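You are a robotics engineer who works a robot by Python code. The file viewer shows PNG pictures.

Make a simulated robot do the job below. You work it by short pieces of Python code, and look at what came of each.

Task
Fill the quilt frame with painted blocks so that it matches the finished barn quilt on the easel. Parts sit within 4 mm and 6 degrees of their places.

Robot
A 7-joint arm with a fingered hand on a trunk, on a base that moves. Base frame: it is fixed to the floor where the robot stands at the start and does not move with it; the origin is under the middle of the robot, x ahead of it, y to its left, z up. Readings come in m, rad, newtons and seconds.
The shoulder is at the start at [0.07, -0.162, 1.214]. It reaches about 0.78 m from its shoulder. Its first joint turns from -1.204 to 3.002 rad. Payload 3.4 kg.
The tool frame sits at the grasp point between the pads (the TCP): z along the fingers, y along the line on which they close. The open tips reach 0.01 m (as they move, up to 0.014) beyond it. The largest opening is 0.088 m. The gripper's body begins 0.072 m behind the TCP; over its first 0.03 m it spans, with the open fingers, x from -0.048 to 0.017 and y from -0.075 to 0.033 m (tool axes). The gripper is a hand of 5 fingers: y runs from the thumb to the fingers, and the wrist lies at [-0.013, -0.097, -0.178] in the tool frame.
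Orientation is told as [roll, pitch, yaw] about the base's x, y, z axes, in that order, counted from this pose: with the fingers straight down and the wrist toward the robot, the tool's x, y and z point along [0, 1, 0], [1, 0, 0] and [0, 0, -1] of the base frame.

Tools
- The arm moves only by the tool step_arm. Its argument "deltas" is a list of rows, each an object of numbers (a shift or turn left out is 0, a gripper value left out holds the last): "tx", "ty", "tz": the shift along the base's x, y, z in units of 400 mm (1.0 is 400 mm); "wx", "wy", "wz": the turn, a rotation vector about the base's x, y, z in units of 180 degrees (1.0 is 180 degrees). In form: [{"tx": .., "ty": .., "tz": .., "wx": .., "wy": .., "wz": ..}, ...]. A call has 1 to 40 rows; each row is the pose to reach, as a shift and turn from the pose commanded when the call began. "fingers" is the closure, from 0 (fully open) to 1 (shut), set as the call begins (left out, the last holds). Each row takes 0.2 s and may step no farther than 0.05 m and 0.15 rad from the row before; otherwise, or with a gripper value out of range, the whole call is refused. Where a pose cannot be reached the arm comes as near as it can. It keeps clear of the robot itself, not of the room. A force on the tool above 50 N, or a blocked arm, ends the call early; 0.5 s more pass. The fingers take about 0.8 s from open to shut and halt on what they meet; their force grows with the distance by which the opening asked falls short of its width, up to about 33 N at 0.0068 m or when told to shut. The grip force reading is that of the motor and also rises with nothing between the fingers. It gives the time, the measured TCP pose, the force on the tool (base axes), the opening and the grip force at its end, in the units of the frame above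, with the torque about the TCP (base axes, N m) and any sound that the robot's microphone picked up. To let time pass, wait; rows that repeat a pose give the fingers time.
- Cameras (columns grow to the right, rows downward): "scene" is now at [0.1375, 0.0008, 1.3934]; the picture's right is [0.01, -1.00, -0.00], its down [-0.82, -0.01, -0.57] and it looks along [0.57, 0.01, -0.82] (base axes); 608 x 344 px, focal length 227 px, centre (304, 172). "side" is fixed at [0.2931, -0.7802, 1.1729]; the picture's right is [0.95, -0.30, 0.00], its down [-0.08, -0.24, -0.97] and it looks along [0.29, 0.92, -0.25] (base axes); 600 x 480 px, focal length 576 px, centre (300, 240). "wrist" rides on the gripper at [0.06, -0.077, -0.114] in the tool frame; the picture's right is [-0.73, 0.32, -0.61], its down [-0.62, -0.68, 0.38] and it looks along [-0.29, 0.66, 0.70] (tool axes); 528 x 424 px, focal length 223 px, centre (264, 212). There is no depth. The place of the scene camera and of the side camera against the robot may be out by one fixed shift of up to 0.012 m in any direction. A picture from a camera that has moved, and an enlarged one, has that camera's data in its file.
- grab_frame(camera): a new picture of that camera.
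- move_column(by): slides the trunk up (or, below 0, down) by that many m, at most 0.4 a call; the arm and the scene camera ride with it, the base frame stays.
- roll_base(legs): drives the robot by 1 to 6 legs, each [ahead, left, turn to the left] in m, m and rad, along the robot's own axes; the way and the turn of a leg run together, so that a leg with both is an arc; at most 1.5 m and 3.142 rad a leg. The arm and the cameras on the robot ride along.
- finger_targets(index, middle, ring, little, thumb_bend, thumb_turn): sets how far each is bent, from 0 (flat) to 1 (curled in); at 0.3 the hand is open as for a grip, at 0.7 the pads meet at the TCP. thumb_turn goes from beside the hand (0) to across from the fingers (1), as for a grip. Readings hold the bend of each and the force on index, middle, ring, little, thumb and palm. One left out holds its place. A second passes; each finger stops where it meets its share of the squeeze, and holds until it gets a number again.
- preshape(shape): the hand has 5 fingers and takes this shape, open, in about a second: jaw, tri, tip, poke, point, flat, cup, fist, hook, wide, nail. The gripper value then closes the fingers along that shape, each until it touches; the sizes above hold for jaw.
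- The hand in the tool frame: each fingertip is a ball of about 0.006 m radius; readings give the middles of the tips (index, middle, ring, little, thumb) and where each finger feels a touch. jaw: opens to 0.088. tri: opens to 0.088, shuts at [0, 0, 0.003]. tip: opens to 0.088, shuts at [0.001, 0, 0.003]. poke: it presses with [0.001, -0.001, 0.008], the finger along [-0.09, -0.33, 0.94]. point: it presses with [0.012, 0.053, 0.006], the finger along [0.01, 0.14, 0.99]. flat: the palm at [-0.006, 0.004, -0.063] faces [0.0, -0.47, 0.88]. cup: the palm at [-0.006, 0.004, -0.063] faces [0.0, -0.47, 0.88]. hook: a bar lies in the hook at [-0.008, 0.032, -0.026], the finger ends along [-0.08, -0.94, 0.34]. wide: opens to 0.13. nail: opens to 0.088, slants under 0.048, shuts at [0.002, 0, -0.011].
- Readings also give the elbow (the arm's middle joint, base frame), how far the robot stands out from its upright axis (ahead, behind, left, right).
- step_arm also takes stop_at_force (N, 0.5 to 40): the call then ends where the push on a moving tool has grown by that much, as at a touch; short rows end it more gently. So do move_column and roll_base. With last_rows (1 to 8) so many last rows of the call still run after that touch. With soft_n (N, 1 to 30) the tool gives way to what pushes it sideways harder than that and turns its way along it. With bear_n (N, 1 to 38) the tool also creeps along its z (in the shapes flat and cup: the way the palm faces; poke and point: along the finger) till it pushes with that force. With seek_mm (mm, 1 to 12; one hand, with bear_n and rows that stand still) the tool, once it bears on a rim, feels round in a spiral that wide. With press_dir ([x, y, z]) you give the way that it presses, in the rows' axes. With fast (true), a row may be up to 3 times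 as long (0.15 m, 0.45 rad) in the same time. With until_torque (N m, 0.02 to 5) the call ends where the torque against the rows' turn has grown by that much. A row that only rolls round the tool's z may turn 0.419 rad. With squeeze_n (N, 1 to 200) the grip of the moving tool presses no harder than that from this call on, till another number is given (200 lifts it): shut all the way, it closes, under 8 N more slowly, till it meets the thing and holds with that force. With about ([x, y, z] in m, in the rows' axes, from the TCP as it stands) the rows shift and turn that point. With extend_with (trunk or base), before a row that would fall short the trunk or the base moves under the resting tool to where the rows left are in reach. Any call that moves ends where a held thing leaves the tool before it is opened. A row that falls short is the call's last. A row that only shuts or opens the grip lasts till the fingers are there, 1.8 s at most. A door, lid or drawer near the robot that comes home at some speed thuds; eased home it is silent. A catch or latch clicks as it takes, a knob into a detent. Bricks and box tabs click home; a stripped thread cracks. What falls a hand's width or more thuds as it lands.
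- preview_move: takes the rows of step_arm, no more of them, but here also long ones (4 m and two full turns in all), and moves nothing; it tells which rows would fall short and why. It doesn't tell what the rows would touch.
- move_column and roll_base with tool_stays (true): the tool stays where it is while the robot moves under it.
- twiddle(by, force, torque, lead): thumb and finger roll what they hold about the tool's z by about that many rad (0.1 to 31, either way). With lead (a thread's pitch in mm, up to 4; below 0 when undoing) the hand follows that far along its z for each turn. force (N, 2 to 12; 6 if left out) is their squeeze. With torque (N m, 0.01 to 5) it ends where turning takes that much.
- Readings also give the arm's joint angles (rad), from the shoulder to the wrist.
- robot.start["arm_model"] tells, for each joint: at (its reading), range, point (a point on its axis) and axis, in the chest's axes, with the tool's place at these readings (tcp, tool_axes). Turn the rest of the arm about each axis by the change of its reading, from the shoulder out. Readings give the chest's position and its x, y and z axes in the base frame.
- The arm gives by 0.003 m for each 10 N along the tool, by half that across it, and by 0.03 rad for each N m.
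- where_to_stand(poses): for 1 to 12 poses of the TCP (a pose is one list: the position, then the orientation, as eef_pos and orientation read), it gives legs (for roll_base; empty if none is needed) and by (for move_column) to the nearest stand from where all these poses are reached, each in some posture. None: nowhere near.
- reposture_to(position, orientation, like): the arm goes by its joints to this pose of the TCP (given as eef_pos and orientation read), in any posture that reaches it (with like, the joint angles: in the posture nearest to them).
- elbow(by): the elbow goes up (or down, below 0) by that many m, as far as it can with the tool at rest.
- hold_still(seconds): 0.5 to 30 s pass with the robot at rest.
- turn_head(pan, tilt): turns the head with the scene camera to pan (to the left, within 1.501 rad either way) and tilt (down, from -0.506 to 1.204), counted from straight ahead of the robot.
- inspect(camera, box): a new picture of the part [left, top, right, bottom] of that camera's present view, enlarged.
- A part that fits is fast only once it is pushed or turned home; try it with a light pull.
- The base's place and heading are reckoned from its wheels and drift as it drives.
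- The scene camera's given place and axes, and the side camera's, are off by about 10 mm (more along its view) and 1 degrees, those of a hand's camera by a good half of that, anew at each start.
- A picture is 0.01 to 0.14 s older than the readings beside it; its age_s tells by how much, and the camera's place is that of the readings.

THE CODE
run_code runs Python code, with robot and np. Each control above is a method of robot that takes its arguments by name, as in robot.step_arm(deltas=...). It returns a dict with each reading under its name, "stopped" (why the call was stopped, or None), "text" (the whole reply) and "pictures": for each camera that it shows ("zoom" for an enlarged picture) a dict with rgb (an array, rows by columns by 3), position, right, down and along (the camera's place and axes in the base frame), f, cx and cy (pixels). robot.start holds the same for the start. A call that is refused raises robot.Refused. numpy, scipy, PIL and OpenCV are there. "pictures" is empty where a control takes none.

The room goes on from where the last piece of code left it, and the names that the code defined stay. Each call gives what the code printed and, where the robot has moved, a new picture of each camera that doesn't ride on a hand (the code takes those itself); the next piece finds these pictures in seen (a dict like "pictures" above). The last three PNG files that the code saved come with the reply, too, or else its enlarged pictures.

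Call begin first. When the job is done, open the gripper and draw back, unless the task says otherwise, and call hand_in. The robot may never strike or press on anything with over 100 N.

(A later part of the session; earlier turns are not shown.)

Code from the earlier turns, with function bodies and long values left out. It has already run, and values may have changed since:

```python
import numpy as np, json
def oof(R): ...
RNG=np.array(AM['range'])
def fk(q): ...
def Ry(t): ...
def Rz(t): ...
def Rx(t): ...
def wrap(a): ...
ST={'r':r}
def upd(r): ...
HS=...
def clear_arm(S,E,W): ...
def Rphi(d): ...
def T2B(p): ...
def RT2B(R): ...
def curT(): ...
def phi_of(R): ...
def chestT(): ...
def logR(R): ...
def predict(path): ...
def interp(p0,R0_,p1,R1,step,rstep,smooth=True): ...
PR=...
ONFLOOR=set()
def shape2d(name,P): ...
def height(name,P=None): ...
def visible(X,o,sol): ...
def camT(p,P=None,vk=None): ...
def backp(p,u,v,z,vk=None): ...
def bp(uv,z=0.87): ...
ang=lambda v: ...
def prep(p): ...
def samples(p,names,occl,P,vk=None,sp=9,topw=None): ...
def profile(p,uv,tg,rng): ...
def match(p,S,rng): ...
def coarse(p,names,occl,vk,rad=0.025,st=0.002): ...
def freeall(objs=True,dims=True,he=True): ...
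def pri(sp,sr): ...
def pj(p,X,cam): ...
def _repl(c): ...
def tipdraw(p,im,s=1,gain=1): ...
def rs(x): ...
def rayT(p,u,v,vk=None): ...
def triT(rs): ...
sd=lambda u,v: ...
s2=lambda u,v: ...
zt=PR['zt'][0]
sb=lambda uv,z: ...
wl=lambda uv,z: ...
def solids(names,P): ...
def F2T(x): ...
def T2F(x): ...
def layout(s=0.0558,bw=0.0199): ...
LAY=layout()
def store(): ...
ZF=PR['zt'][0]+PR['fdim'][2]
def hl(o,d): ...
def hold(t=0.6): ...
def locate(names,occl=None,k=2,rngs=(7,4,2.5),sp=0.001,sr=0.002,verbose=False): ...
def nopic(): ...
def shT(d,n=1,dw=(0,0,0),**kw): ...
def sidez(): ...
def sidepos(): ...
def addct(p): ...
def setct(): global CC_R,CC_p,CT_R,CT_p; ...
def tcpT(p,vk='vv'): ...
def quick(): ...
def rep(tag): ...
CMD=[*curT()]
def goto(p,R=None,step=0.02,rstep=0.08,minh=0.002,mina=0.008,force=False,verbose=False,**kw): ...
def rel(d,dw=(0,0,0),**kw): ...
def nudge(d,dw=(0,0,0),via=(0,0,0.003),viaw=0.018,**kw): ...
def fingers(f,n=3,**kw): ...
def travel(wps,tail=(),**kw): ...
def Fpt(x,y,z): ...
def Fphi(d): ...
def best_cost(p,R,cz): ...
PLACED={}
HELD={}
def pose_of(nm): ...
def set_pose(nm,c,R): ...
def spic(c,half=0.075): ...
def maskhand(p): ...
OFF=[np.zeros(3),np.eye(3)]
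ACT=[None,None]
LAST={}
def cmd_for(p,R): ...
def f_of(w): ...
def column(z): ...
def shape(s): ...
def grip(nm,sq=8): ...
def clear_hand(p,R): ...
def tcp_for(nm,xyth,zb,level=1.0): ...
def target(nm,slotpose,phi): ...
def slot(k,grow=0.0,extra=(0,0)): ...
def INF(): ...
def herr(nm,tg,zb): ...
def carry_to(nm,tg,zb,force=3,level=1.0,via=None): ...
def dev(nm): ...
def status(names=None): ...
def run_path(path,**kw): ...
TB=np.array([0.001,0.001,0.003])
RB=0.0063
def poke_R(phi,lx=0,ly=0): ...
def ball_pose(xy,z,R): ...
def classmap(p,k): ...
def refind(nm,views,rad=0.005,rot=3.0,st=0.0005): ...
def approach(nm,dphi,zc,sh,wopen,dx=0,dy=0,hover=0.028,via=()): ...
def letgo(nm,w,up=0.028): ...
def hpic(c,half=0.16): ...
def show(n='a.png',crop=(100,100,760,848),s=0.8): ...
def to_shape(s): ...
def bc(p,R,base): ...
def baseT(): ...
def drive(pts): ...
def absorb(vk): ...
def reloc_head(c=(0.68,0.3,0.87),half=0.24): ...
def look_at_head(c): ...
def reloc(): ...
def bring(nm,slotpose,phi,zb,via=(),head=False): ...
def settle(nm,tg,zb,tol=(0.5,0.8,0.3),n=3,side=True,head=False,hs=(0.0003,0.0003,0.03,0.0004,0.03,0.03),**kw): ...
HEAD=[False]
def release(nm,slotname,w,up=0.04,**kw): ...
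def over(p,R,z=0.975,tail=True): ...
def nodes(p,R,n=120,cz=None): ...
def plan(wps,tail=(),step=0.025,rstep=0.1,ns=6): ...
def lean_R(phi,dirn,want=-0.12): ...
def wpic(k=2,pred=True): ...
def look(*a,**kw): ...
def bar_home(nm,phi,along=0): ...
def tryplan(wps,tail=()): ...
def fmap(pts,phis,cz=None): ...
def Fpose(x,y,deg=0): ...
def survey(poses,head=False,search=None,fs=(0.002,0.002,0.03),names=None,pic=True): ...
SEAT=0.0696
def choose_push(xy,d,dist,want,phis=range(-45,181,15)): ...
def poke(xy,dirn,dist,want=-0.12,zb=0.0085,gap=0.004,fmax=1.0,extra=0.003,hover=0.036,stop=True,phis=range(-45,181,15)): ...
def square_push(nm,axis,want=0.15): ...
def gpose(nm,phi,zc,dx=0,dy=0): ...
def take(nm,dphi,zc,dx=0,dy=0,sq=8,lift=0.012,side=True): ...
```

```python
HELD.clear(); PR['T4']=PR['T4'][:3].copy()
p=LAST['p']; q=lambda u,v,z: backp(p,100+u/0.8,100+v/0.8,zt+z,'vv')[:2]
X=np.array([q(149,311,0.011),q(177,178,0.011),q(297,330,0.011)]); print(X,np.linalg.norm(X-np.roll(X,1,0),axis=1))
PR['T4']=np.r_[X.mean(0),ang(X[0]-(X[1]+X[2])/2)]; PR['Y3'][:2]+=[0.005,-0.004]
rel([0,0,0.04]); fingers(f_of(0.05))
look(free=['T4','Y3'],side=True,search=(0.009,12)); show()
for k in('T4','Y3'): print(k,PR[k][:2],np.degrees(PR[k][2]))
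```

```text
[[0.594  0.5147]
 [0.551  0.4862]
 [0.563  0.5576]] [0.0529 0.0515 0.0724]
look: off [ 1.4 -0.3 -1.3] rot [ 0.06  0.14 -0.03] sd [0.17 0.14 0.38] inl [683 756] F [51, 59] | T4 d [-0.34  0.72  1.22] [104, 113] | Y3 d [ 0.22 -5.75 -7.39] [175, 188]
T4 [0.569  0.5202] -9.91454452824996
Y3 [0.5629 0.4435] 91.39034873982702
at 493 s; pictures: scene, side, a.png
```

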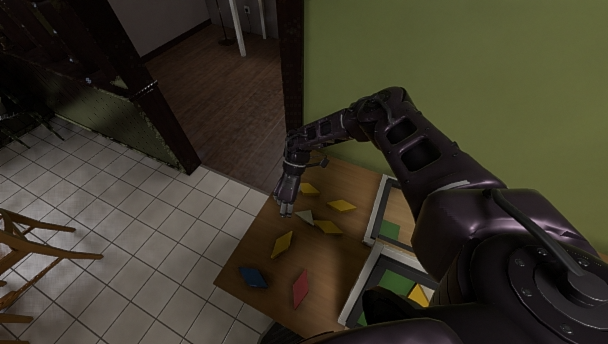

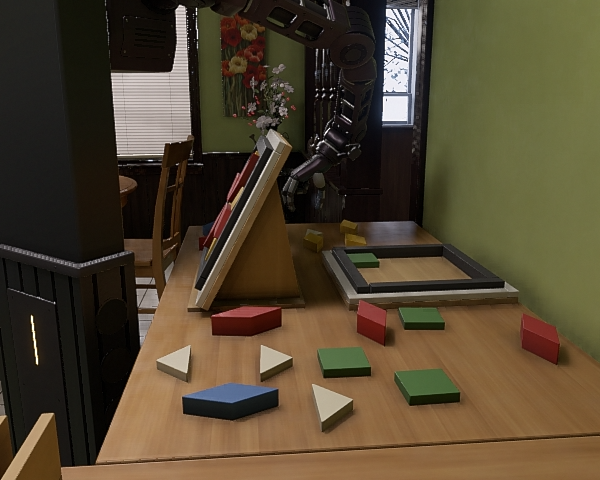

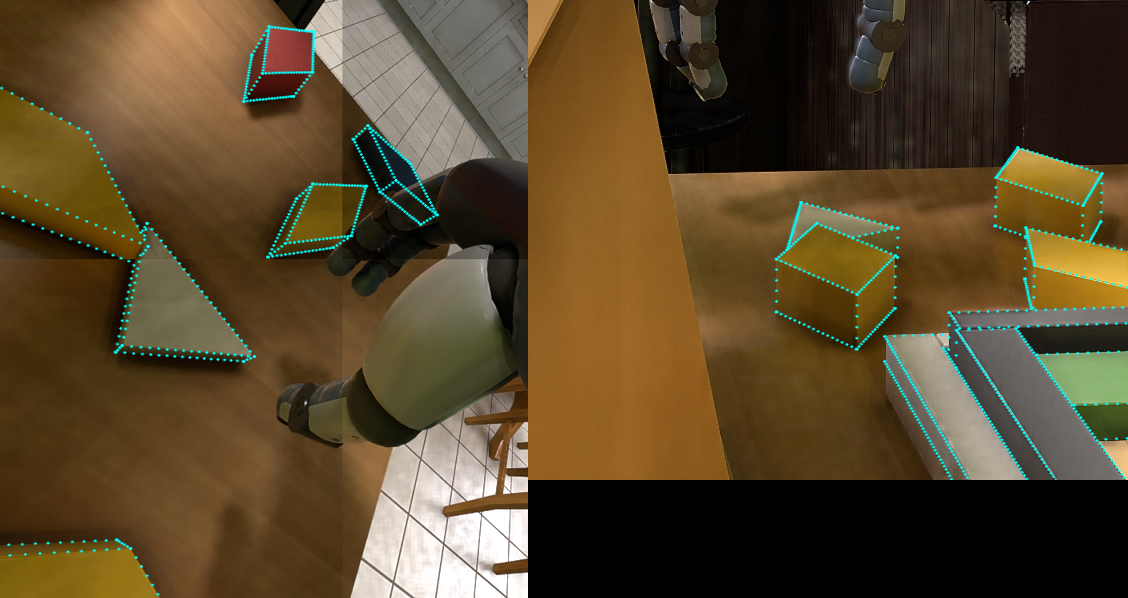

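```python
TSIDE=[1]
def gpose(nm,phi,zc,dx=0,dy=0):
    c,_=pose_of(nm); R=Rphi(phi); p=np.r_[c[:2],c[2]-height(nm)/2+zc+0.003]+R@[dx,dy,0]
    if nm[0]=='T':
        d=np.degrees(wrap(2*(np.radians(phi)-PR[nm][2]))/2)
        p=p+Rz(PR[nm][2])@([0.0064,0,0] if abs(d)<5 else [0.00165,0.0035*np.sign(d),0])
    if nm[0] in 'GT': R=R@Rx(np.radians(-1.2))@Ry(np.radians(-2 if ST['r']['shape']=='tri' else 0))
    return p,R
def grip(nm,sq=8,wmin=0.008):
    r=fingers(1.0,n=5,squeeze_n=sq); r=hold(0.5)
    print('grip: opening',r['opening'],'force',r['finger_force'],r['finger forces'],'tips',np.array(r['fingertips'])[[0,1,4]].tolist(),'F',r.get('mean force'))
    if r['opening']<wmin: raise RuntimeError('grip failed')
    look(free=[nm]); c,R=pose_of(nm); a,Ra=ACT; HELD[nm]=(Ra.T@(c-a),Ra.T@R); ONFLOOR.discard(nm); set_pose(nm,c,R)
    print('in hand',np.round(HELD[nm][0]*1000,1),'yaw %.2f'%(np.degrees(PR[nm][2])-phi_of(Ra)))
approach('T4',202.5,0.0080,'tip',0.042)
take('T4',202.5,0.0080,sq=4); show()
```

```text
look: off [ 1.8 -0.6 -0.4] rot [0.12 0.04 0.01] sd [0.16 0.08 0.34] inl [320 368] F [3, 7] | T4 d [-0.08  0.07  0.04] [49, 53]
open 0.0414 [[0.0001, 0.0272, 0.0033], [-0.0078, -0.0021, -0.0408], [0.0005, -0.0272, 0.0021]] q [1.255, 0.56, -2.182, 1.094, -0.749, 1.117, 0.813] clr [0.153 0.131]
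STOPPED: stopped in row 1: the force on the tool changed by as much as was asked; the commanded pose now lies on the ro
table felt at step 1 [0.0, 0.1, 0.0, 0.1, 2.1, 0.0]
grip: opening 0.0166 force 3.2 [0.4, 0.1, 0.0, 0.0, 0.5, 0.0] tips [[0.001, 0.0095, 0.0031], [-0.0082, -0.0027, -0.0452], [0.0013, -0.0136, 0.0005]] F [0.21, 0.11, 0.38]
POOR FIT look: off [ 1.2  0.1 -0.1] rot [ 0.3  -0.05 -0.08] sd [0.16 0.09 0.31] inl [181 354] F None | T4 d [-2.62 -4.03 -3.16] [5, 40]
in hand [6.8 5.7 6.6] yaw 154.43
POOR FIT look: off [1.6 0.  0.1] rot [ 0.23 -0.06 -0.06] sd [0.18 0.09 0.42] inl [182 329] F None | held T4 at [6.7 5.3 6.8] slip [-0.1  -0.38  0.16] [ 0.26 -0.5  -0.54] tilt [ 0.49 -0.15] [4, 70]
lifted: opening 0.0125 [0.2, 0.0, 0.0, 0.0, 0.3, 0.0] []
at 506 s; pictures: scene, side, a.png
```

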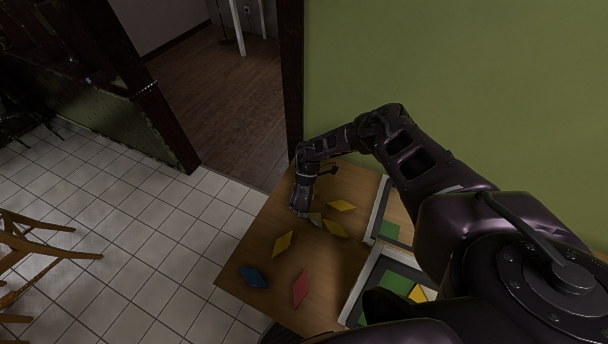

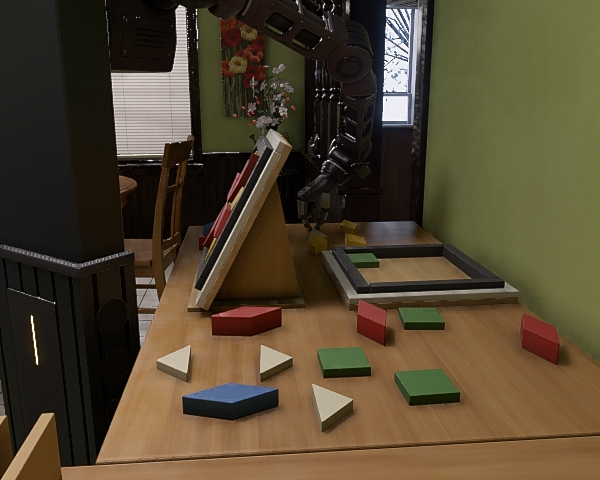

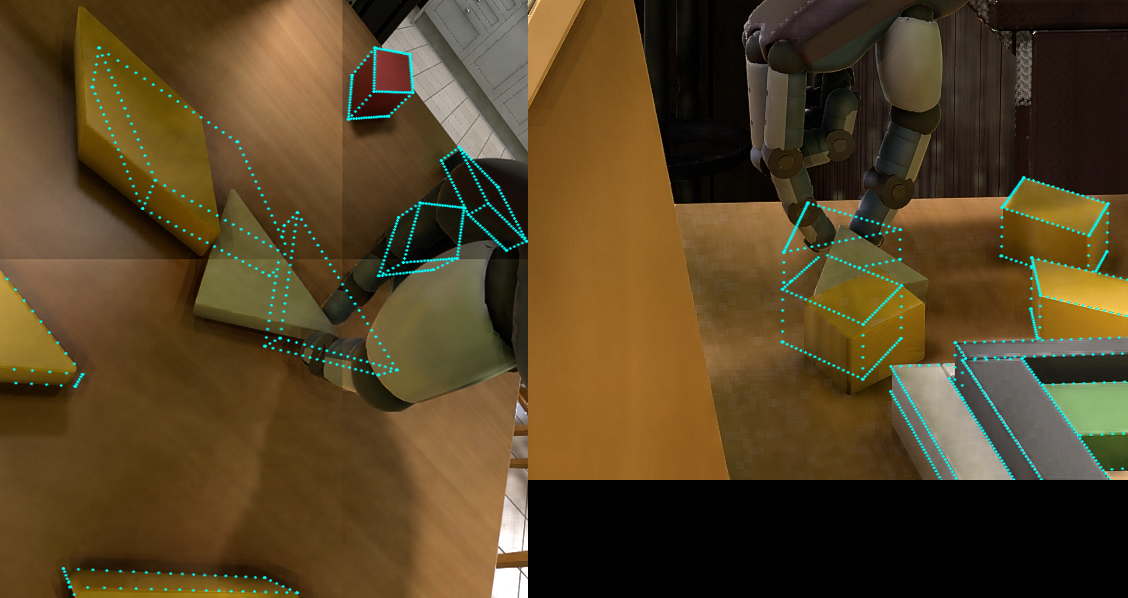

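```python
r=rel([0,0,-0.010],step=0.003,stop_at_force=2); r=fingers(f_of(0.04),n=4); print(r['finger forces'])
HELD.clear(); PR['T4']=PR['T4'][:3].copy()
p=LAST['p']; q=lambda u,v,z: backp(p,100+u/0.8,100+v/0.8,zt+z,'vv')[:2]
X=np.array([q(197,303,0.012),q(233,189,0.011),q(338,334,0.016)]); print(X,np.linalg.norm(X-np.roll(X,1,0),axis=1))
PR['T4']=np.r_[X.mean(0),ang(X[0]-(X[1]+X[2])/2)]
X=np.array([q(80,6,0.019),q(219,228,0.019)]); PR['Y3']=np.r_[X.mean(0),ang(X[1]-X[0])]
rel([0,0,0.012],step=0.004); rel([0,0,0.05])
look(free=['T4','Y3'],side=True,search=(0.009,12)); show()
for k in('T4','Y3'): print(k,PR[k][:2],np.degrees(PR[k][2]))
```

```text
[0.1, 0.0, 0.0, 0.0, 0.0, 0.0]
[[0.5994 0.484 ]
 [0.554  0.4569]
 [0.5673 0.5295]] [0.0556 0.0529 0.0738]
look: off [ 1.9 -1.1  0.2] rot [ 0.19 -0.12 -0.08] sd [0.16 0.1  0.35] inl [652 737] F [62, 79] | T4 d [ 1.78 -6.06 -0.86] [90, 97] | Y3 d [ 1.46 -2.02 -4.42] [131, 155]
T4 [0.5753 0.4841] -14.232342805574564
Y3 [0.5692 0.42  ] 73.54018858152438
at 512 s; pictures: scene, side, a.png
```

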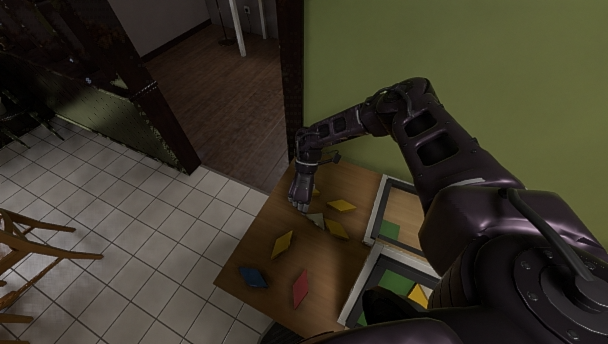

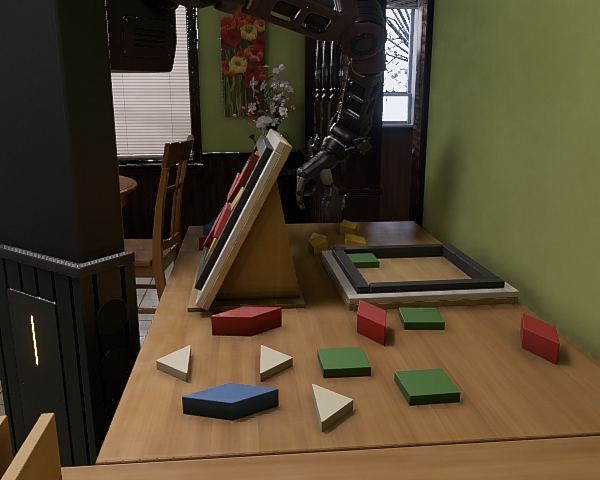

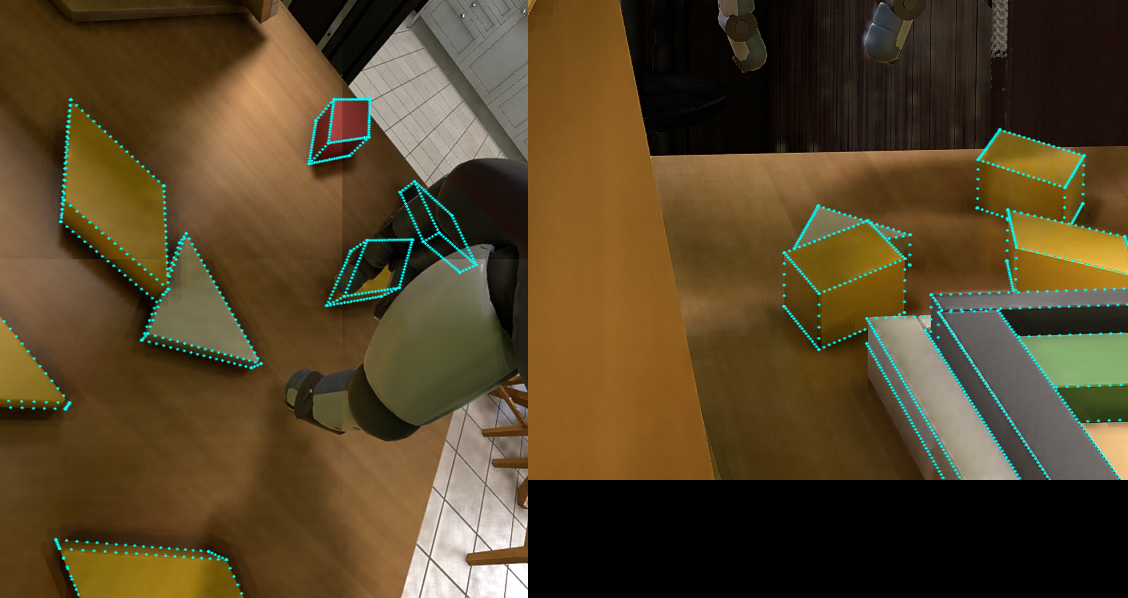

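```python
b=baseT(); print(b)
pk=gpose('T4',np.degrees(PR['T4'][2]),0.0085)
def tri_put(k,inb):
    R2=Rz(k*np.pi/2)[:2,:2]; xy=R2@[0.0965-0.0192-inb,0]; return Fpt(xy[0],xy[1],0.013),Fphi(k*90+180)
items={'pick':pk,'pickhi':(pk[0]+[0,0,0.11],pk[1])}
for k,inb in ((0,0.085),(0,0.11),(1,0.022),(2,0.022),(2,0.05),(3,0.022)):
    items[f'T{k}/{inb}']=tri_put(k,inb)
for base in [(b[0],b[1],b[2],1.38),(b[0],b[1],b[2],1.45),(0.12,0.38,0.9,1.40),(0.06,0.44,0.9,1.36),(0.10,0.42,1.2,1.40),(0.27,0.19,0,1.38),(0.27,0.28,0,1.38),(0.25,0.28,0.35,1.42)]:
    print(np.round(base,2),{k:bc(p,R,base) for k,(p,R) in items.items()})
for k in ('T1','T2','T3'):
    p,R=gpose(k,np.degrees(PR[k][2]),0.0085); print(k,round(np.degrees(PR[k][2])),[bc(p,R,bs) for bs in [(0.27,0.19,0,1.38),(0.27,0.28,0,1.38),(0.25,0.28,0.35,1.42)]])
```

```text
[0.1752 0.3126 0.8984]
[0.18 0.31 0.9  1.38] {'pick': 1.9, 'pickhi': 9, 'T0/0.085': 1.6, 'T0/0.11': 0.3, 'T1/0.022': 0.2, 'T2/0.022': 9, 'T2/0.05': 0.8, 'T3/0.022': 0.0}
[0.18 0.31 0.9  1.45] {'pick': 0.6, 'pickhi': 2.7, 'T0/0.085': 9, 'T0/0.11': 9, 'T1/0.022': 0.0, 'T2/0.022': 9, 'T2/0.05': 0.8, 'T3/0.022': 9}
[0.12 0.38 0.9  1.4 ] {'pick': 1.0, 'pickhi': 9, 'T0/0.085': 9, 'T0/0.11': 9, 'T1/0.022': 0.0, 'T2/0.022': 9, 'T2/0.05': 1.2, 'T3/0.022': 9}
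[0.06 0.44 0.9  1.36] {'pick': 0.3, 'pickhi': 1.6, 'T0/0.085': 9, 'T0/0.11': 9, 'T1/0.022': 0.0, 'T2/0.022': 9, 'T2/0.05': 1.8, 'T3/0.022': 9}
[0.1  0.42 1.2  1.4 ] {'pick': 0.6, 'pickhi': 1.6, 'T0/0.085': 9, 'T0/0.11': 9, 'T1/0.022': 0.0, 'T2/0.022': 9, 'T2/0.05': 0.9, 'T3/0.022': 9}
[0.27 0.19 0.   1.38] {'pick': 9, 'pickhi': 9, 'T0/0.085': 9, 'T0/0.11': 9, 'T1/0.022': 9, 'T2/0.022': 9, 'T2/0.05': 1.2, 'T3/0.022': 0.0}
[0.27 0.28 0.   1.38] {'pick': 9, 'pickhi': 9, 'T0/0.085': 3.4, 'T0/0.11': 1.0, 'T1/0.022': 9, 'T2/0.022': 9, 'T2/0.05': 0.9, 'T3/0.022': 0.0}
[0.25 0.28 0.35 1.42] {'pick': 9, 'pickhi': 9, 'T0/0.085': 1.8, 'T0/0.11': 0.3, 'T1/0.022': 1.0, 'T2/0.022': 9, 'T2/0.05': 0.8, 'T3/0.022': 0.0}
T1 -2 [0.0, 0.0, 0.0]
T2 1 [0.0, 0.0, 0.0]
T3 -178 [0.0, 0.0, 0.0]
at 512 s; pictures: none, as the robot has not moved
```

```python
def gpose(nm,phi,zc,dx=0,dy=0):
    c,_=pose_of(nm); R=Rphi(phi); p=np.r_[c[:2],c[2]-height(nm)/2+zc+0.003]+R@[dx,dy,0]
    if nm[0]=='T': p=p+Rz(PR[nm][2])@[0.0046,0,0]
    if nm[0] in 'GT': R=R@Rx(np.radians(-1.0))@Ry(np.radians(-2 if ST['r']['shape']=='tri' else 0))
    return p,R
goto(np.r_[CMD[0][:2],0.975]); column(1.45); shape('tri'); fingers(f_of(0.046))
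p,R=gpose('T4',np.degrees(PR['T4'][2]),0.0085)
wps=[([0.62,0.50,1.02],120),([0.69,0.49,1.0],40),([0.66,0.485,0.97],R)]; tail=[(p+[0,0,0.05],R),(p,R)]
if tryplan(wps,tail):
    travel(wps,tail)
    print(predict(interp(*CMD,p+[0,0,0.05],R,0.02,0.08)+interp(p+[0,0,0.05],R,p,R,0.01,0.1)))
    goto(p+[0,0,0.05],R,verbose=True); goto(p+[0,0,0.028],R,verbose=True); look(free=['T4']); show()
```

```text
ok hand 0.093 q [ 1.2719  0.6296 -2.3119  1.6053  0.7312 -1.2757  2.6495] end [ 0.9533  0.399  -2.2607  1.3325  0.6401 -1.2688  2.7942] maxjump 0.87 sum [1.4 1.2 1.6 0.8 3.2 2.6 4.2]
3 legs; at [0.6599 0.4842 0.9702] phi -14.5 err [ 0.1  0.8 -0.2] q [1.246, 0.642, -2.276, 1.6, 0.714, -1.29, 2.634] clr [0.14  0.131] chz 1.4518
(array([ 0.9459,  0.3971, -2.2546,  1.3202,  0.6375, -1.265 ,  2.7878]), np.float64(0.00019040040150774097), np.float64(0.1134710943877985), np.float64(0.07439293248764797))
at [0.5791 0.4824 0.9189] phi -14.4 q [1.075, 0.482, -2.267, 1.576, 0.66, -1.386, 2.822] clr [0.114 0.093] chz 1.4511
at [0.58   0.4821 0.8967] phi -14.3 q [1.019, 0.45, -2.258, 1.475, 0.646, -1.339, 2.808] clr [0.114 0.085] chz 1.4511
look: off [0.8 0.1 0.1] rot [-0.01  0.13 -0.2 ] sd [0.18 0.14 0.32] inl [252 280] F [25, 31] | T4 d [0.01 0.2  0.06] [52, 54]
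at 524 s; pictures: scene, side, a.png
```

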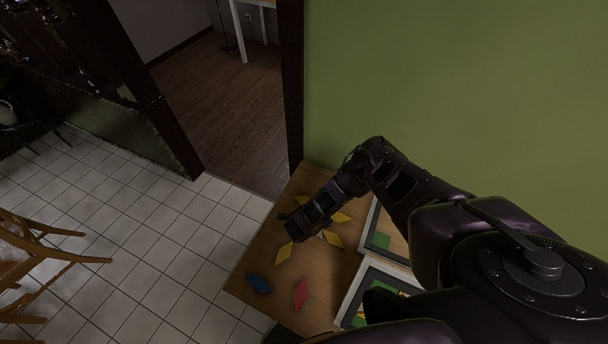

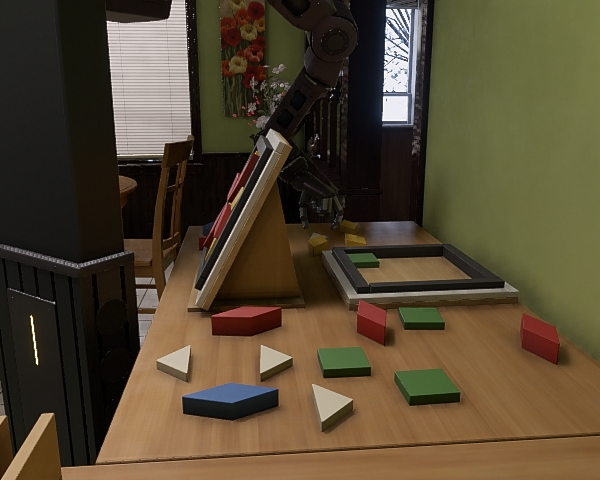

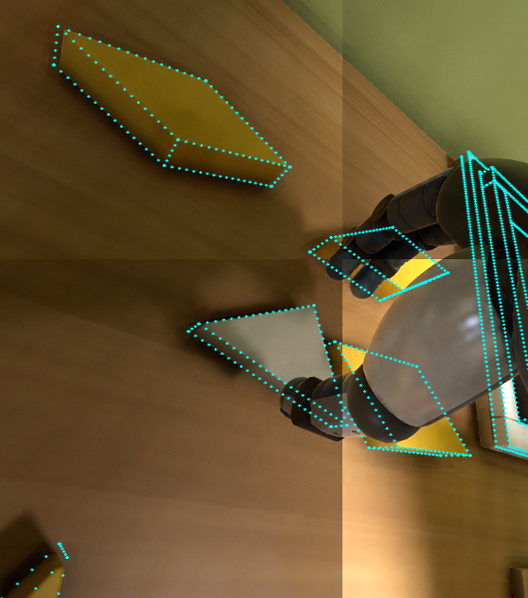

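```python
WID={'T':0.034,'G':0.0548,'Y':0.0386,'R':0.0386,'B':0.0187}
def grip(nm,sq=8):
    w=WID[nm[0]]; r=fingers(f_of(w-0.012),n=5,squeeze_n=sq); r=hold(0.5)
    print('grip: opening',r['opening'],'force',r['finger_force'],r['finger forces'],'tips',np.array(r['fingertips'])[[0,1,4]].tolist(),'F',r.get('mean force'))
    if r['finger forces'][4]<0.4*sq: raise RuntimeError('grip failed')
    look(free=[nm]); c,R=pose_of(nm); a,Ra=ACT; HELD[nm]=(Ra.T@(c-a),Ra.T@R); ONFLOOR.discard(nm); set_pose(nm,c,R)
    print('in hand',np.round(HELD[nm][0]*1000,1),'yaw %.2f'%(np.degrees(PR[nm][2])-phi_of(Ra)))
take('T4',0,0.0085,sq=5,dx=-0.0003); show()
```

```text
STOPPED: stopped in row 1: the force on the tool changed by as much as was asked; the commanded pose now lies on the ro
table felt at step 1 [0.0, 0.1, 0.0, 0.0, 0.7, 0.1]
grip: opening 0.0321 force 4.7 [2.4, 2.1, 0.0, 0.0, 4.3, 0.0] tips [[0.0069, 0.021, 0.0022], [-0.0075, 0.0224, 0.0033], [-0.0003, -0.0205, 0.0014]] F [0.13, 0.01, 0.76]
look: off [ 0.9 -0.2 -0.4] rot [-0.02  0.09 -0.39] sd [0.23 0.16 0.27] inl [199 246] F [6, 13] | T4 d [ 1.88 -0.63 -1.34] [32, 34]
in hand [ 0.6 -2.8  6.4] yaw -1.15
look: off [1.5 0.4 0. ] rot [ 0.04  0.15 -0.41] sd [0.23 0.15 0.28] inl [157 204] F [7, 19] | held T4 at [ 0.6 -3.   6.5] slip [-0.02 -0.17  0.06] [-0.    0.05  0.24] tilt [0.11 0.03] [55, 60]
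lifted: opening 0.0321 [2.5, 2.0, 0.1, 0.1, 3.8, 0.0] ['touch: [[0.0036, 0.0184, 0.0031], [-0.0041, 0.0187, 0.0034], -, -, [-0.0007, -0.0158, 0.0024]]']
at 531 s; pictures: scene, side, a.png
```

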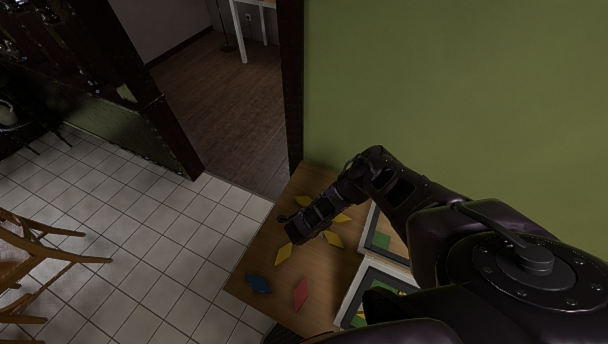

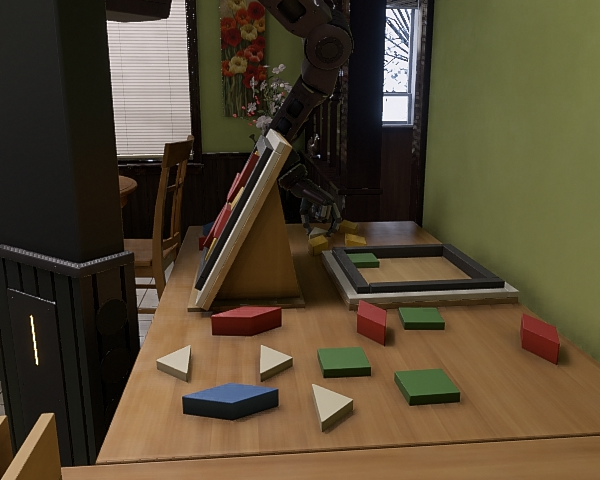

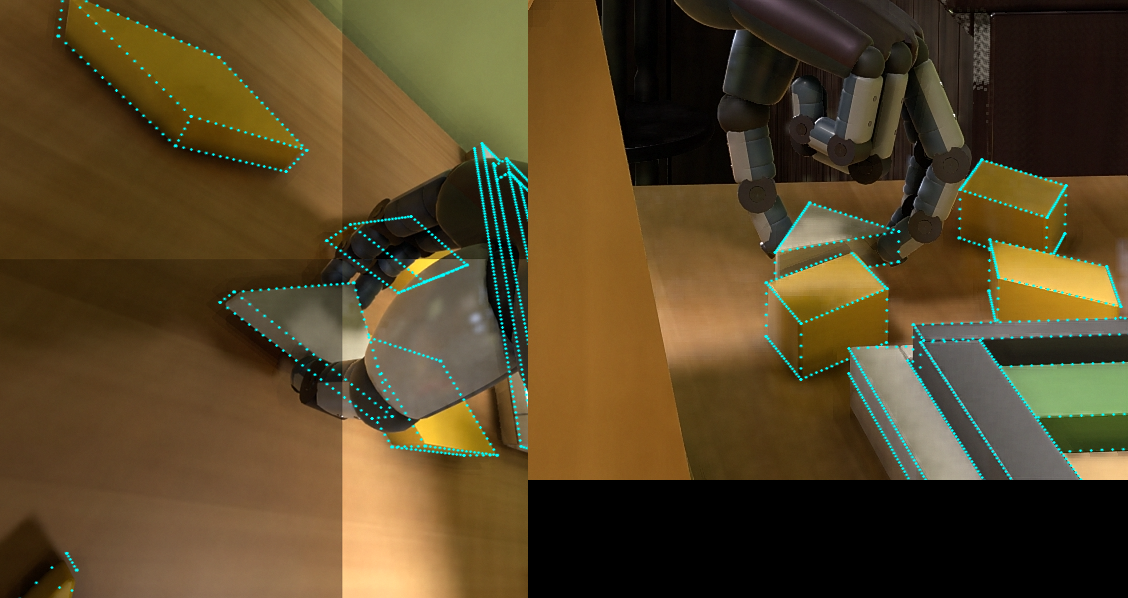

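```python
goto(np.r_[CMD[0][:2],0.915],step=0.012); goto([0.66,0.485,0.97],step=0.015,verbose=True)
tg=target('T4',slot('T1',0,(-0.024,-0.0005)),-90); p,R=tcp_for('T4',tg,ZF+0.024); print(p,phi_of(R))
p1=np.r_[p[:2],0.98]; tail=[(p+[0,0,0.03],R),(p-[0,0,0.024],R)]
A=[([0.70,0.40,0.98],-30),([0.71,0.32,0.98],-70)]
B=[([0.68,0.48,1.0],60),([0.62,0.45,1.0],150),([0.62,0.42,1.0],220),([0.66,0.34,1.0],255)]
C=[([0.71,0.36,0.98],-14),([0.72,0.24,0.98],-20)]
for v in (A,B,C): tryplan(v+[(p1,R)],tail)
```

```text
at [0.6597 0.485  0.9679] phi -14.3 q [1.204, 0.661, -2.208, 1.593, 0.686, -1.314, 2.597] clr [0.143 0.132] chz 1.4518
[0.6999 0.261  0.9067] -87.0467757315716
no continuous path at 19/29 [0.7024 0.2757 0.98  ] phi -83
ok hand 0.074 q [ 1.2667  1.0578 -2.3261  1.495  -1.7895  1.2133 -0.1053] end [ 0.8839  0.8246 -2.1244  1.0193 -1.7321  1.0691 -0.2495] maxjump 0.14 sum [1.  1.3 1.2 1.4 2.6 2.8 3. ]
no continuous path at 28/37 [0.6999 0.261  0.98  ] phi -87
at 535 s; pictures: scene, side
```

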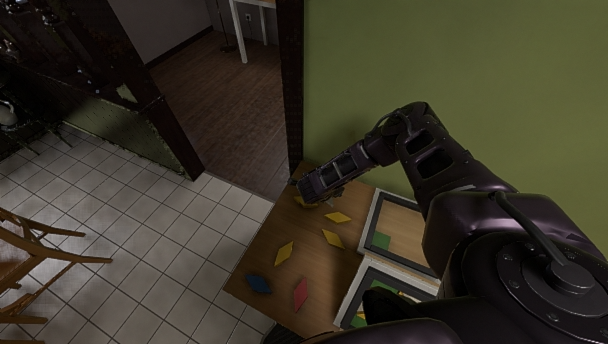

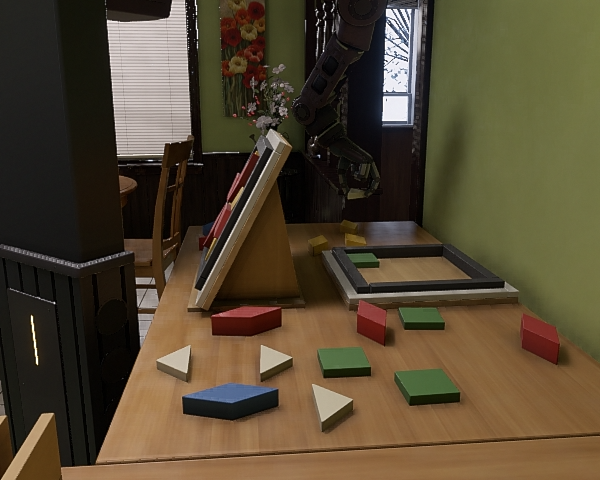

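```python
tg=bring('T4',slot('T1',0,(-0.022,-0.0005)),-90,ZF+0.022,via=B)
assert not LAST['bad']
ok=settle('T4',tg,ZF+0.009,tol=(1,1,0.8),n=1)
if ok: ok=settle('T4',tg,ZF+0.0018,n=1)
e=herr('T4',tg,ZF)
if e[2]<4: release('T4','T1',0.041)
show()
```

```text
at [0.6996 0.2638 0.9074] phi -87.1 q [1.004, 0.883, -2.211, 1.171, -1.733, 1.094, -0.185] clr [0.074 0.128] chz 1.4508
look: off [ 0.4 -0.  -0.3] rot [ 0.13 -0.28 -0.14] sd [0.05 0.04 0.07] inl [589 707] F [148, 173] | held T4 at [ 0.8 -2.7  6.4] slip [ 0.27  0.32 -0.04] [ 2.07 -1.38  1.08] tilt [2.11 1.16] [76, 97]
hover err [ 0.74 -0.31 -0.3  -1.33  2.11  1.16]
  T4 z9.0 err [-0.2  -0.55  0.92  1.11 -1.23  1.79] inhand [ 0.6 -2.7  6.6] F [0.4, -0.4, -1.2] ff [2.4 2.5 3.3] fit [69, 94] [100, 138]
  T4 z1.8 err [-0.6   0.01 -0.76  0.13 -0.56  0.24] inhand [ 0.5 -2.6  6.7] F [0.4, -0.5, -0.5] ff [2.4 2.4 3.3] fit [78, 93] [129, 137]
open 0.0398 [0.0, 0.1, 0.0, 0.0, 1.2, 0.0] [-0.6, -0.5, 0.9]
look: off [ 0.1 -0.8  0.1] rot [-0.02  0.08  0.05] sd [0.05 0.04 0.07] inl [1106 1300] F [213, 256] | T4 d [-0.48  0.74  0.63] [110, 147]
T4->T1: out -21.22 side +0.57 yaw +0.75  |21.2|
at 552 s; pictures: scene, side, a.png
```

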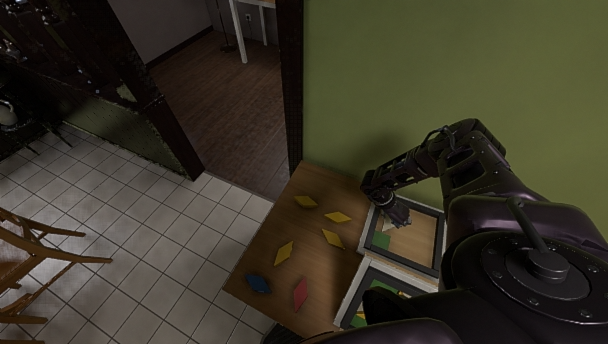

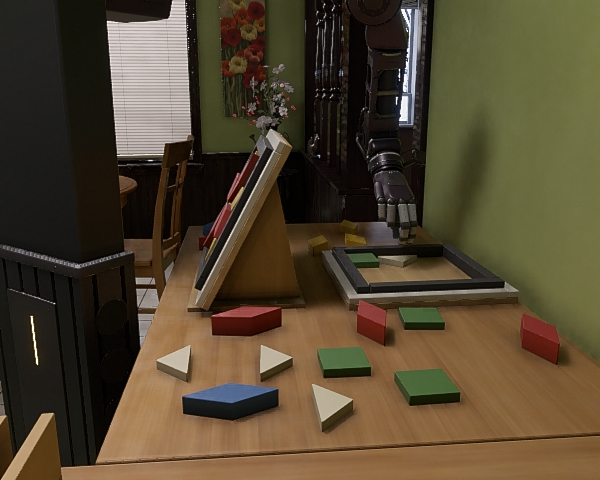

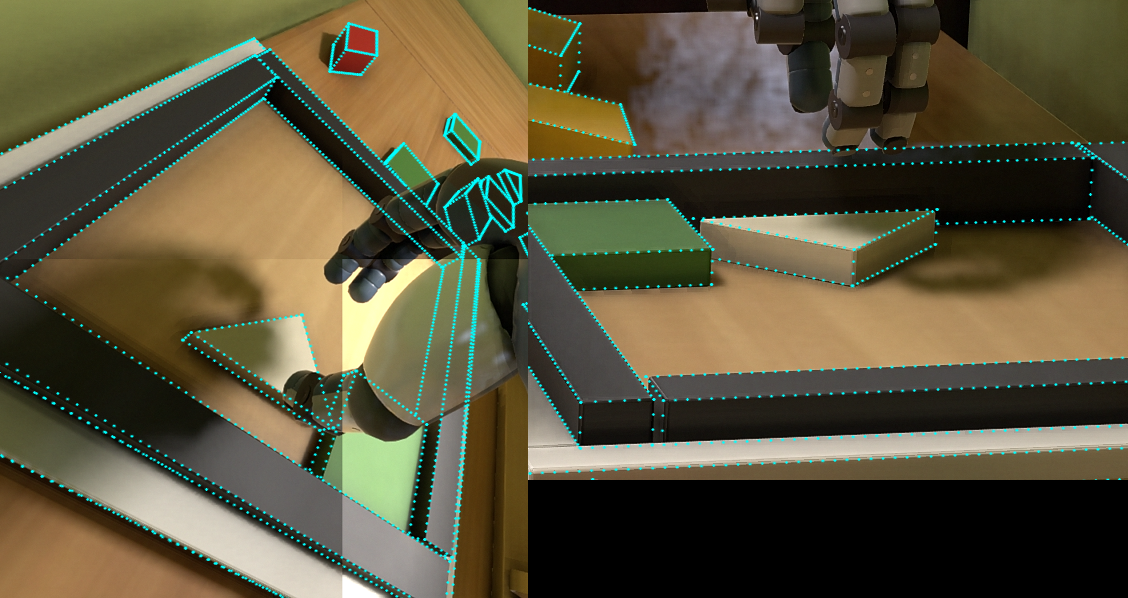

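```python
def vpush(nm,phi,via=(),side_to=0.0,out_to=0.0015,wopen=0.030,fmax=1.6,stop=True):
    k=int(PLACED[nm][1]); R2=Rz(k*np.pi/2)[:2,:2]; d=dev(nm)/1000; to_shape('tip'); fingers(f_of(wopen))
    R=Fphi(phi); apex0=0.08211+0.0256*0-0.0256; w=wopen/2+0.0063; ax=w-0.0089
    def P(out,side,z): xy=R2@[apex0+out+ax,side]; return Fpt(xy[0],xy[1],z)-R@[0.0002,-0.0003,0]
    s0=d[0]-0.005; ph=P(s0,d[1],0.04)
    if np.linalg.norm(logR(R@CMD[1].T))>0.3 or np.linalg.norm(ph-CMD[0])>0.15:
        if CMD[0][2]<0.97: goto(np.r_[CMD[0][:2],0.98])
        travel(list(via)+[(np.r_[min(ph[0],0.765),ph[1],0.975],R)],tail=[(P(s0,d[1],0.012),R),(P(out_to,side_to,0.012),R)],verbose=False)
    goto(ph,R); look(free=[nm],show=False,side=True); d=dev(nm)/1000; s0=d[0]-0.005
    if LAST['bad']: raise RuntimeError('poor fit')
    r=goto(*cmd_for(P(s0,d[1],0.0122),R),step=0.005,stop_at_force=2.5); ff=lambda r:(r['finger forces'][0],r['finger forces'][4])
    if r['stopped'] or max(ff(r))>0.5: print('touch on the way down',r['finger forces'],curT()[0][2]-ZF); rel([0,0,0.0012])
    zz=CMD[0][2]+OFF[0][2]-ZF; o=out_to-(0.002 if stop else 0); mid=d[0]+0.7*(o-d[0])
    if o-d[0]>0.008: goto(*cmd_for(P(mid,side_to,zz),R),step=0.002,stop_at_force=3)
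    r=goto(*cmd_for(P(o,side_to,zz),R),step=0.002,stop_at_force=3); log=[ff(r)]
    while stop and not r['stopped'] and sum(log[-1])<fmax and o<out_to+0.005:
        o+=0.0011; r=goto(*cmd_for(P(o,side_to,zz),R),stop_at_force=3); log.append(ff(r))
    print('vpush to %.1f'%(o*1000),log)
    dT=Rz(PR['F'][2])@np.r_[R2@[1,0],0]; rel(-dT*0.005,step=0.003); rel([0,0,0.035],step=0.012)
    PR[nm]=F2T(slot(PLACED[nm],0,(out_to,side_to))); bars=[b for b in PLACED if PLACED[b]=='B%d'%k]
    look(free=[nm]+bars,side=True,head=HEAD[0],search=(0.002,1.0),show=False); status([nm]+bars); store()
vpush('T4',0); show()
```

```text
Traceback (most recent call last):
  File "code85", line 9, in vpush
    travel(list(via)+[(np.r_[min(ph[0],0.765),ph[1],0.975],R)],tail=[(P(s0,d[1],0.012),R),(P(out_to,side_to,0.012),R)],verbose=False)
    ~~~~~~^^^^^^^^^^^^^^^^^^^^^^^^^^^^^^^^^^^^^^^^^^^^^^^^^^^^^^^^^^^^^^^^^^^^^^^^^^^^^^^^^^^^^^^^^^^^^^^^^^^^^^^^^^^^^^^^^^^^^^^^^^^
  File "code39", line 32, in travel
    r=_travel0(wps,tail,**kw); P_,R_=wps[-1]; CMD[:]=[np.array(P_,float),Rphi(R_) if np.isscalar(R_) else R_]; return r
  File "code21", line 43, in travel
    path,qs,nex,hc=plan(wps,tail)
                   ~~~~^^^^^^^^^^
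  File "code62", line 28, in plan
    if prevC.min()>1e5: raise RuntimeError(f'no continuous path at {k}/{len(path)} {p} phi {phi_of(R):.0f}')
                        ^^^^^^^^^^^^^^^^^^^^^^^^^^^^^^^^^^^^^^^^^^^^^^^^^^^^^^^^^^^^^^^^^^^^^^^^^^^^^^^^^^^^
RuntimeError: no continuous path at 17/31 [0.6997 0.2521 0.9764] phi -21
at 558 s; pictures: scene, side
```

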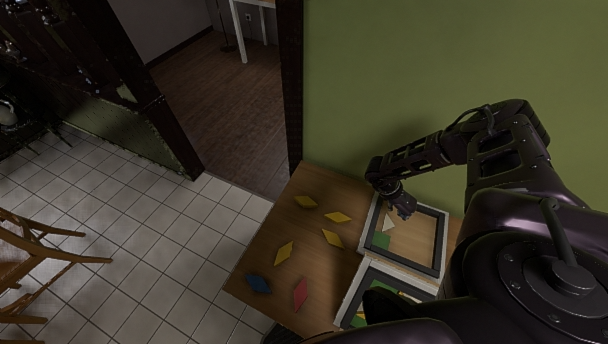

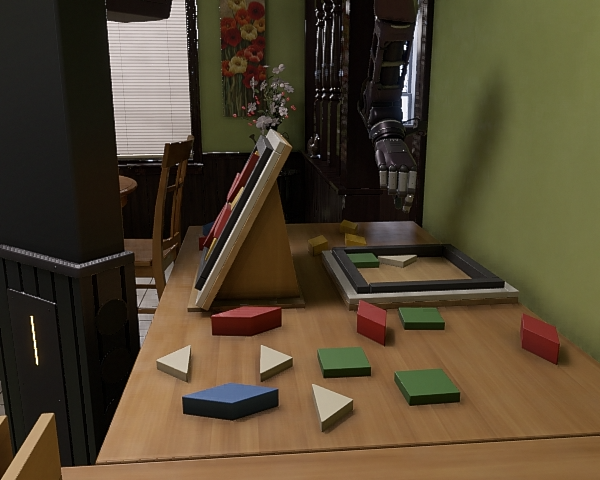

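```python
def goal_costs(p,R,tail):
    path=[(p,R)]; a,Ra=p,R
    for P_,R_ in tail:
        R_=Rphi(R_) if np.isscalar(R_) else R_; path+=interp(a,Ra,np.array(P_,float),R_,0.025,0.1); a,Ra=np.array(P_,float),R_
    nQ=None
    for P_,R_ in path[::-1]:
        Q,c=nodes(P_,R_)
        if len(Q)==0: raise RuntimeError(f'no posture at {P_} phi {phi_of(R_):.0f}')
        if nQ is not None:
            D=Q[:,None]-nQ[None]; c=c+((D**2).sum(2)*10+np.where(np.abs(D).max(2)>0.5,1e6,0)+nC[None]).min(1)
        nQ,nC=Q,c
    return nQ,nC/len(path)
def jfree(q0,q1,zmin=0.935):
    c,Rc=chestT(); n=max(3,int(np.abs(q1-q0).max()/0.12))
    for t in np.linspace(0,1,n+1)[1:]:
        q=q0+(q1-q0)*t; p,R,P,_=fk(q); p=Rc@p+c; R=Rc@R; P=P@Rc.T+c
        low=min(((p+HS[:,:3]@R.T)[:,2]-HS[:,3]).min(),p[2]-0.02)
        for nm,(ch_,Rh) in HELD.items(): s=shape2d(nm,PR); low=min(low,((np.c_[s,np.zeros(len(s))]@Rh.T+ch_)@R.T+p)[:,2].min()-0.015)
        if low<zmin or P[3][2]<1.1 or R[2,2]>(-0.5 if HELD else 0.2) or p[1]>0.68 or p[1]<-0.3: return False
        if clear_hand(p,R)<0.02 or clear_arm(P[1],P[3][None],P[5])[0]<0.025: return False
    return True
def jmove(q1):
    q0=np.array(ST['r']['joint angles']); n=max(1,int(np.ceil(np.abs(q1-q0).max()/0.8)))
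    for t in np.arange(1,n+1)/n:
        q=q0+(q1-q0)*t; c,Rc=chestT(); p,R,_,_=fk(q); p=Rc@p+c; R=Rc@R
        r=upd(robot.reposture_to(position=T2B(p).tolist(),orientation=oof(RT2B(R)).tolist(),like=q.tolist())); CMD[:]=[p,R]
        if r['stopped']: raise RuntimeError(r['stopped'])
def jtravel(p,R,tail=()):
    Q,C=goal_costs(p,R,tail); q0=np.array(ST['r']['joint angles']); order=np.argsort(C+0.15*np.abs(Q-q0).sum(1)); order=[i for i in order if C[i]<min(C.min()+1.0,1e3)][:40]
    rng=np.random.default_rng(1); route=None
    for i in order[::3]:
        if jfree(q0,Q[i]): route=[Q[i]]; break
    if route is None and order:
        for it in range(1500):
            i=order[rng.integers(len(order))]; qm=np.clip((q0+Q[i])/2+rng.normal(size=7)*[0.3,0.25,0.3,0.3,0.4,0.4,0.3]*min(1,0.3+it/300),RNG[:,0]+0.1,RNG[:,1]-0.1)
            if qm[1]>0.1 and jfree(qm,qm) and jfree(q0,qm) and jfree(qm,Q[i]): route=[qm,Q[i]]; break
    if route is None: raise RuntimeError('no joint route')
    print('joint route',[np.round(q,2).tolist() for q in route])
    for q in route: jmove(q)
    r=upd(robot.reposture_to(position=T2B(p).tolist(),orientation=oof(RT2B(R)).tolist(),like=route[-1].tolist())); CMD[:]=[np.array(p,float),R]; return r
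_travel1=travel
def travel(wps,tail=(),fallback=True,**kw):
    P_,R_=wps[-1]; P_=np.array(P_,float); R_=Rphi(R_) if np.isscalar(R_) else R_
    try:
        path,qs,nex,hc=plan(wps,tail); bad=hc<0.004
        if not bad and fallback:   # is the reached posture much worse than the best one?
            Q,C=goal_costs(P_,R_,tail); i=np.abs(Q-qs[nex-1]).sum(1).argmin(); bad=C[i]>C.min()+1.2
    except RuntimeError as e:
        if not fallback: raise
        bad=True
    if bad: return jtravel(P_,R_,tail)
    return _travel1(wps,tail,**kw)
vpush('T4',0); show()
```

```text
joint route [[0.86, 1.26, -1.81, 1.58, -0.84, 0.5, 1.11], [0.31, 1.42, -1.45, 1.84, -0.04, -0.9, 2.35]]
vpush to 3.9 [(0.0, 0.1), (0.0, 0.2), (0.4, 0.3), (0.3, 0.6), (1.0, 0.9)]
T4->T1: out +1.01 side -0.84 yaw -0.03  |1.3|
B4->B1: out +0.80 side -0.60 yaw -0.16  |1.0|
at 575 s; pictures: scene, side, a.png
```

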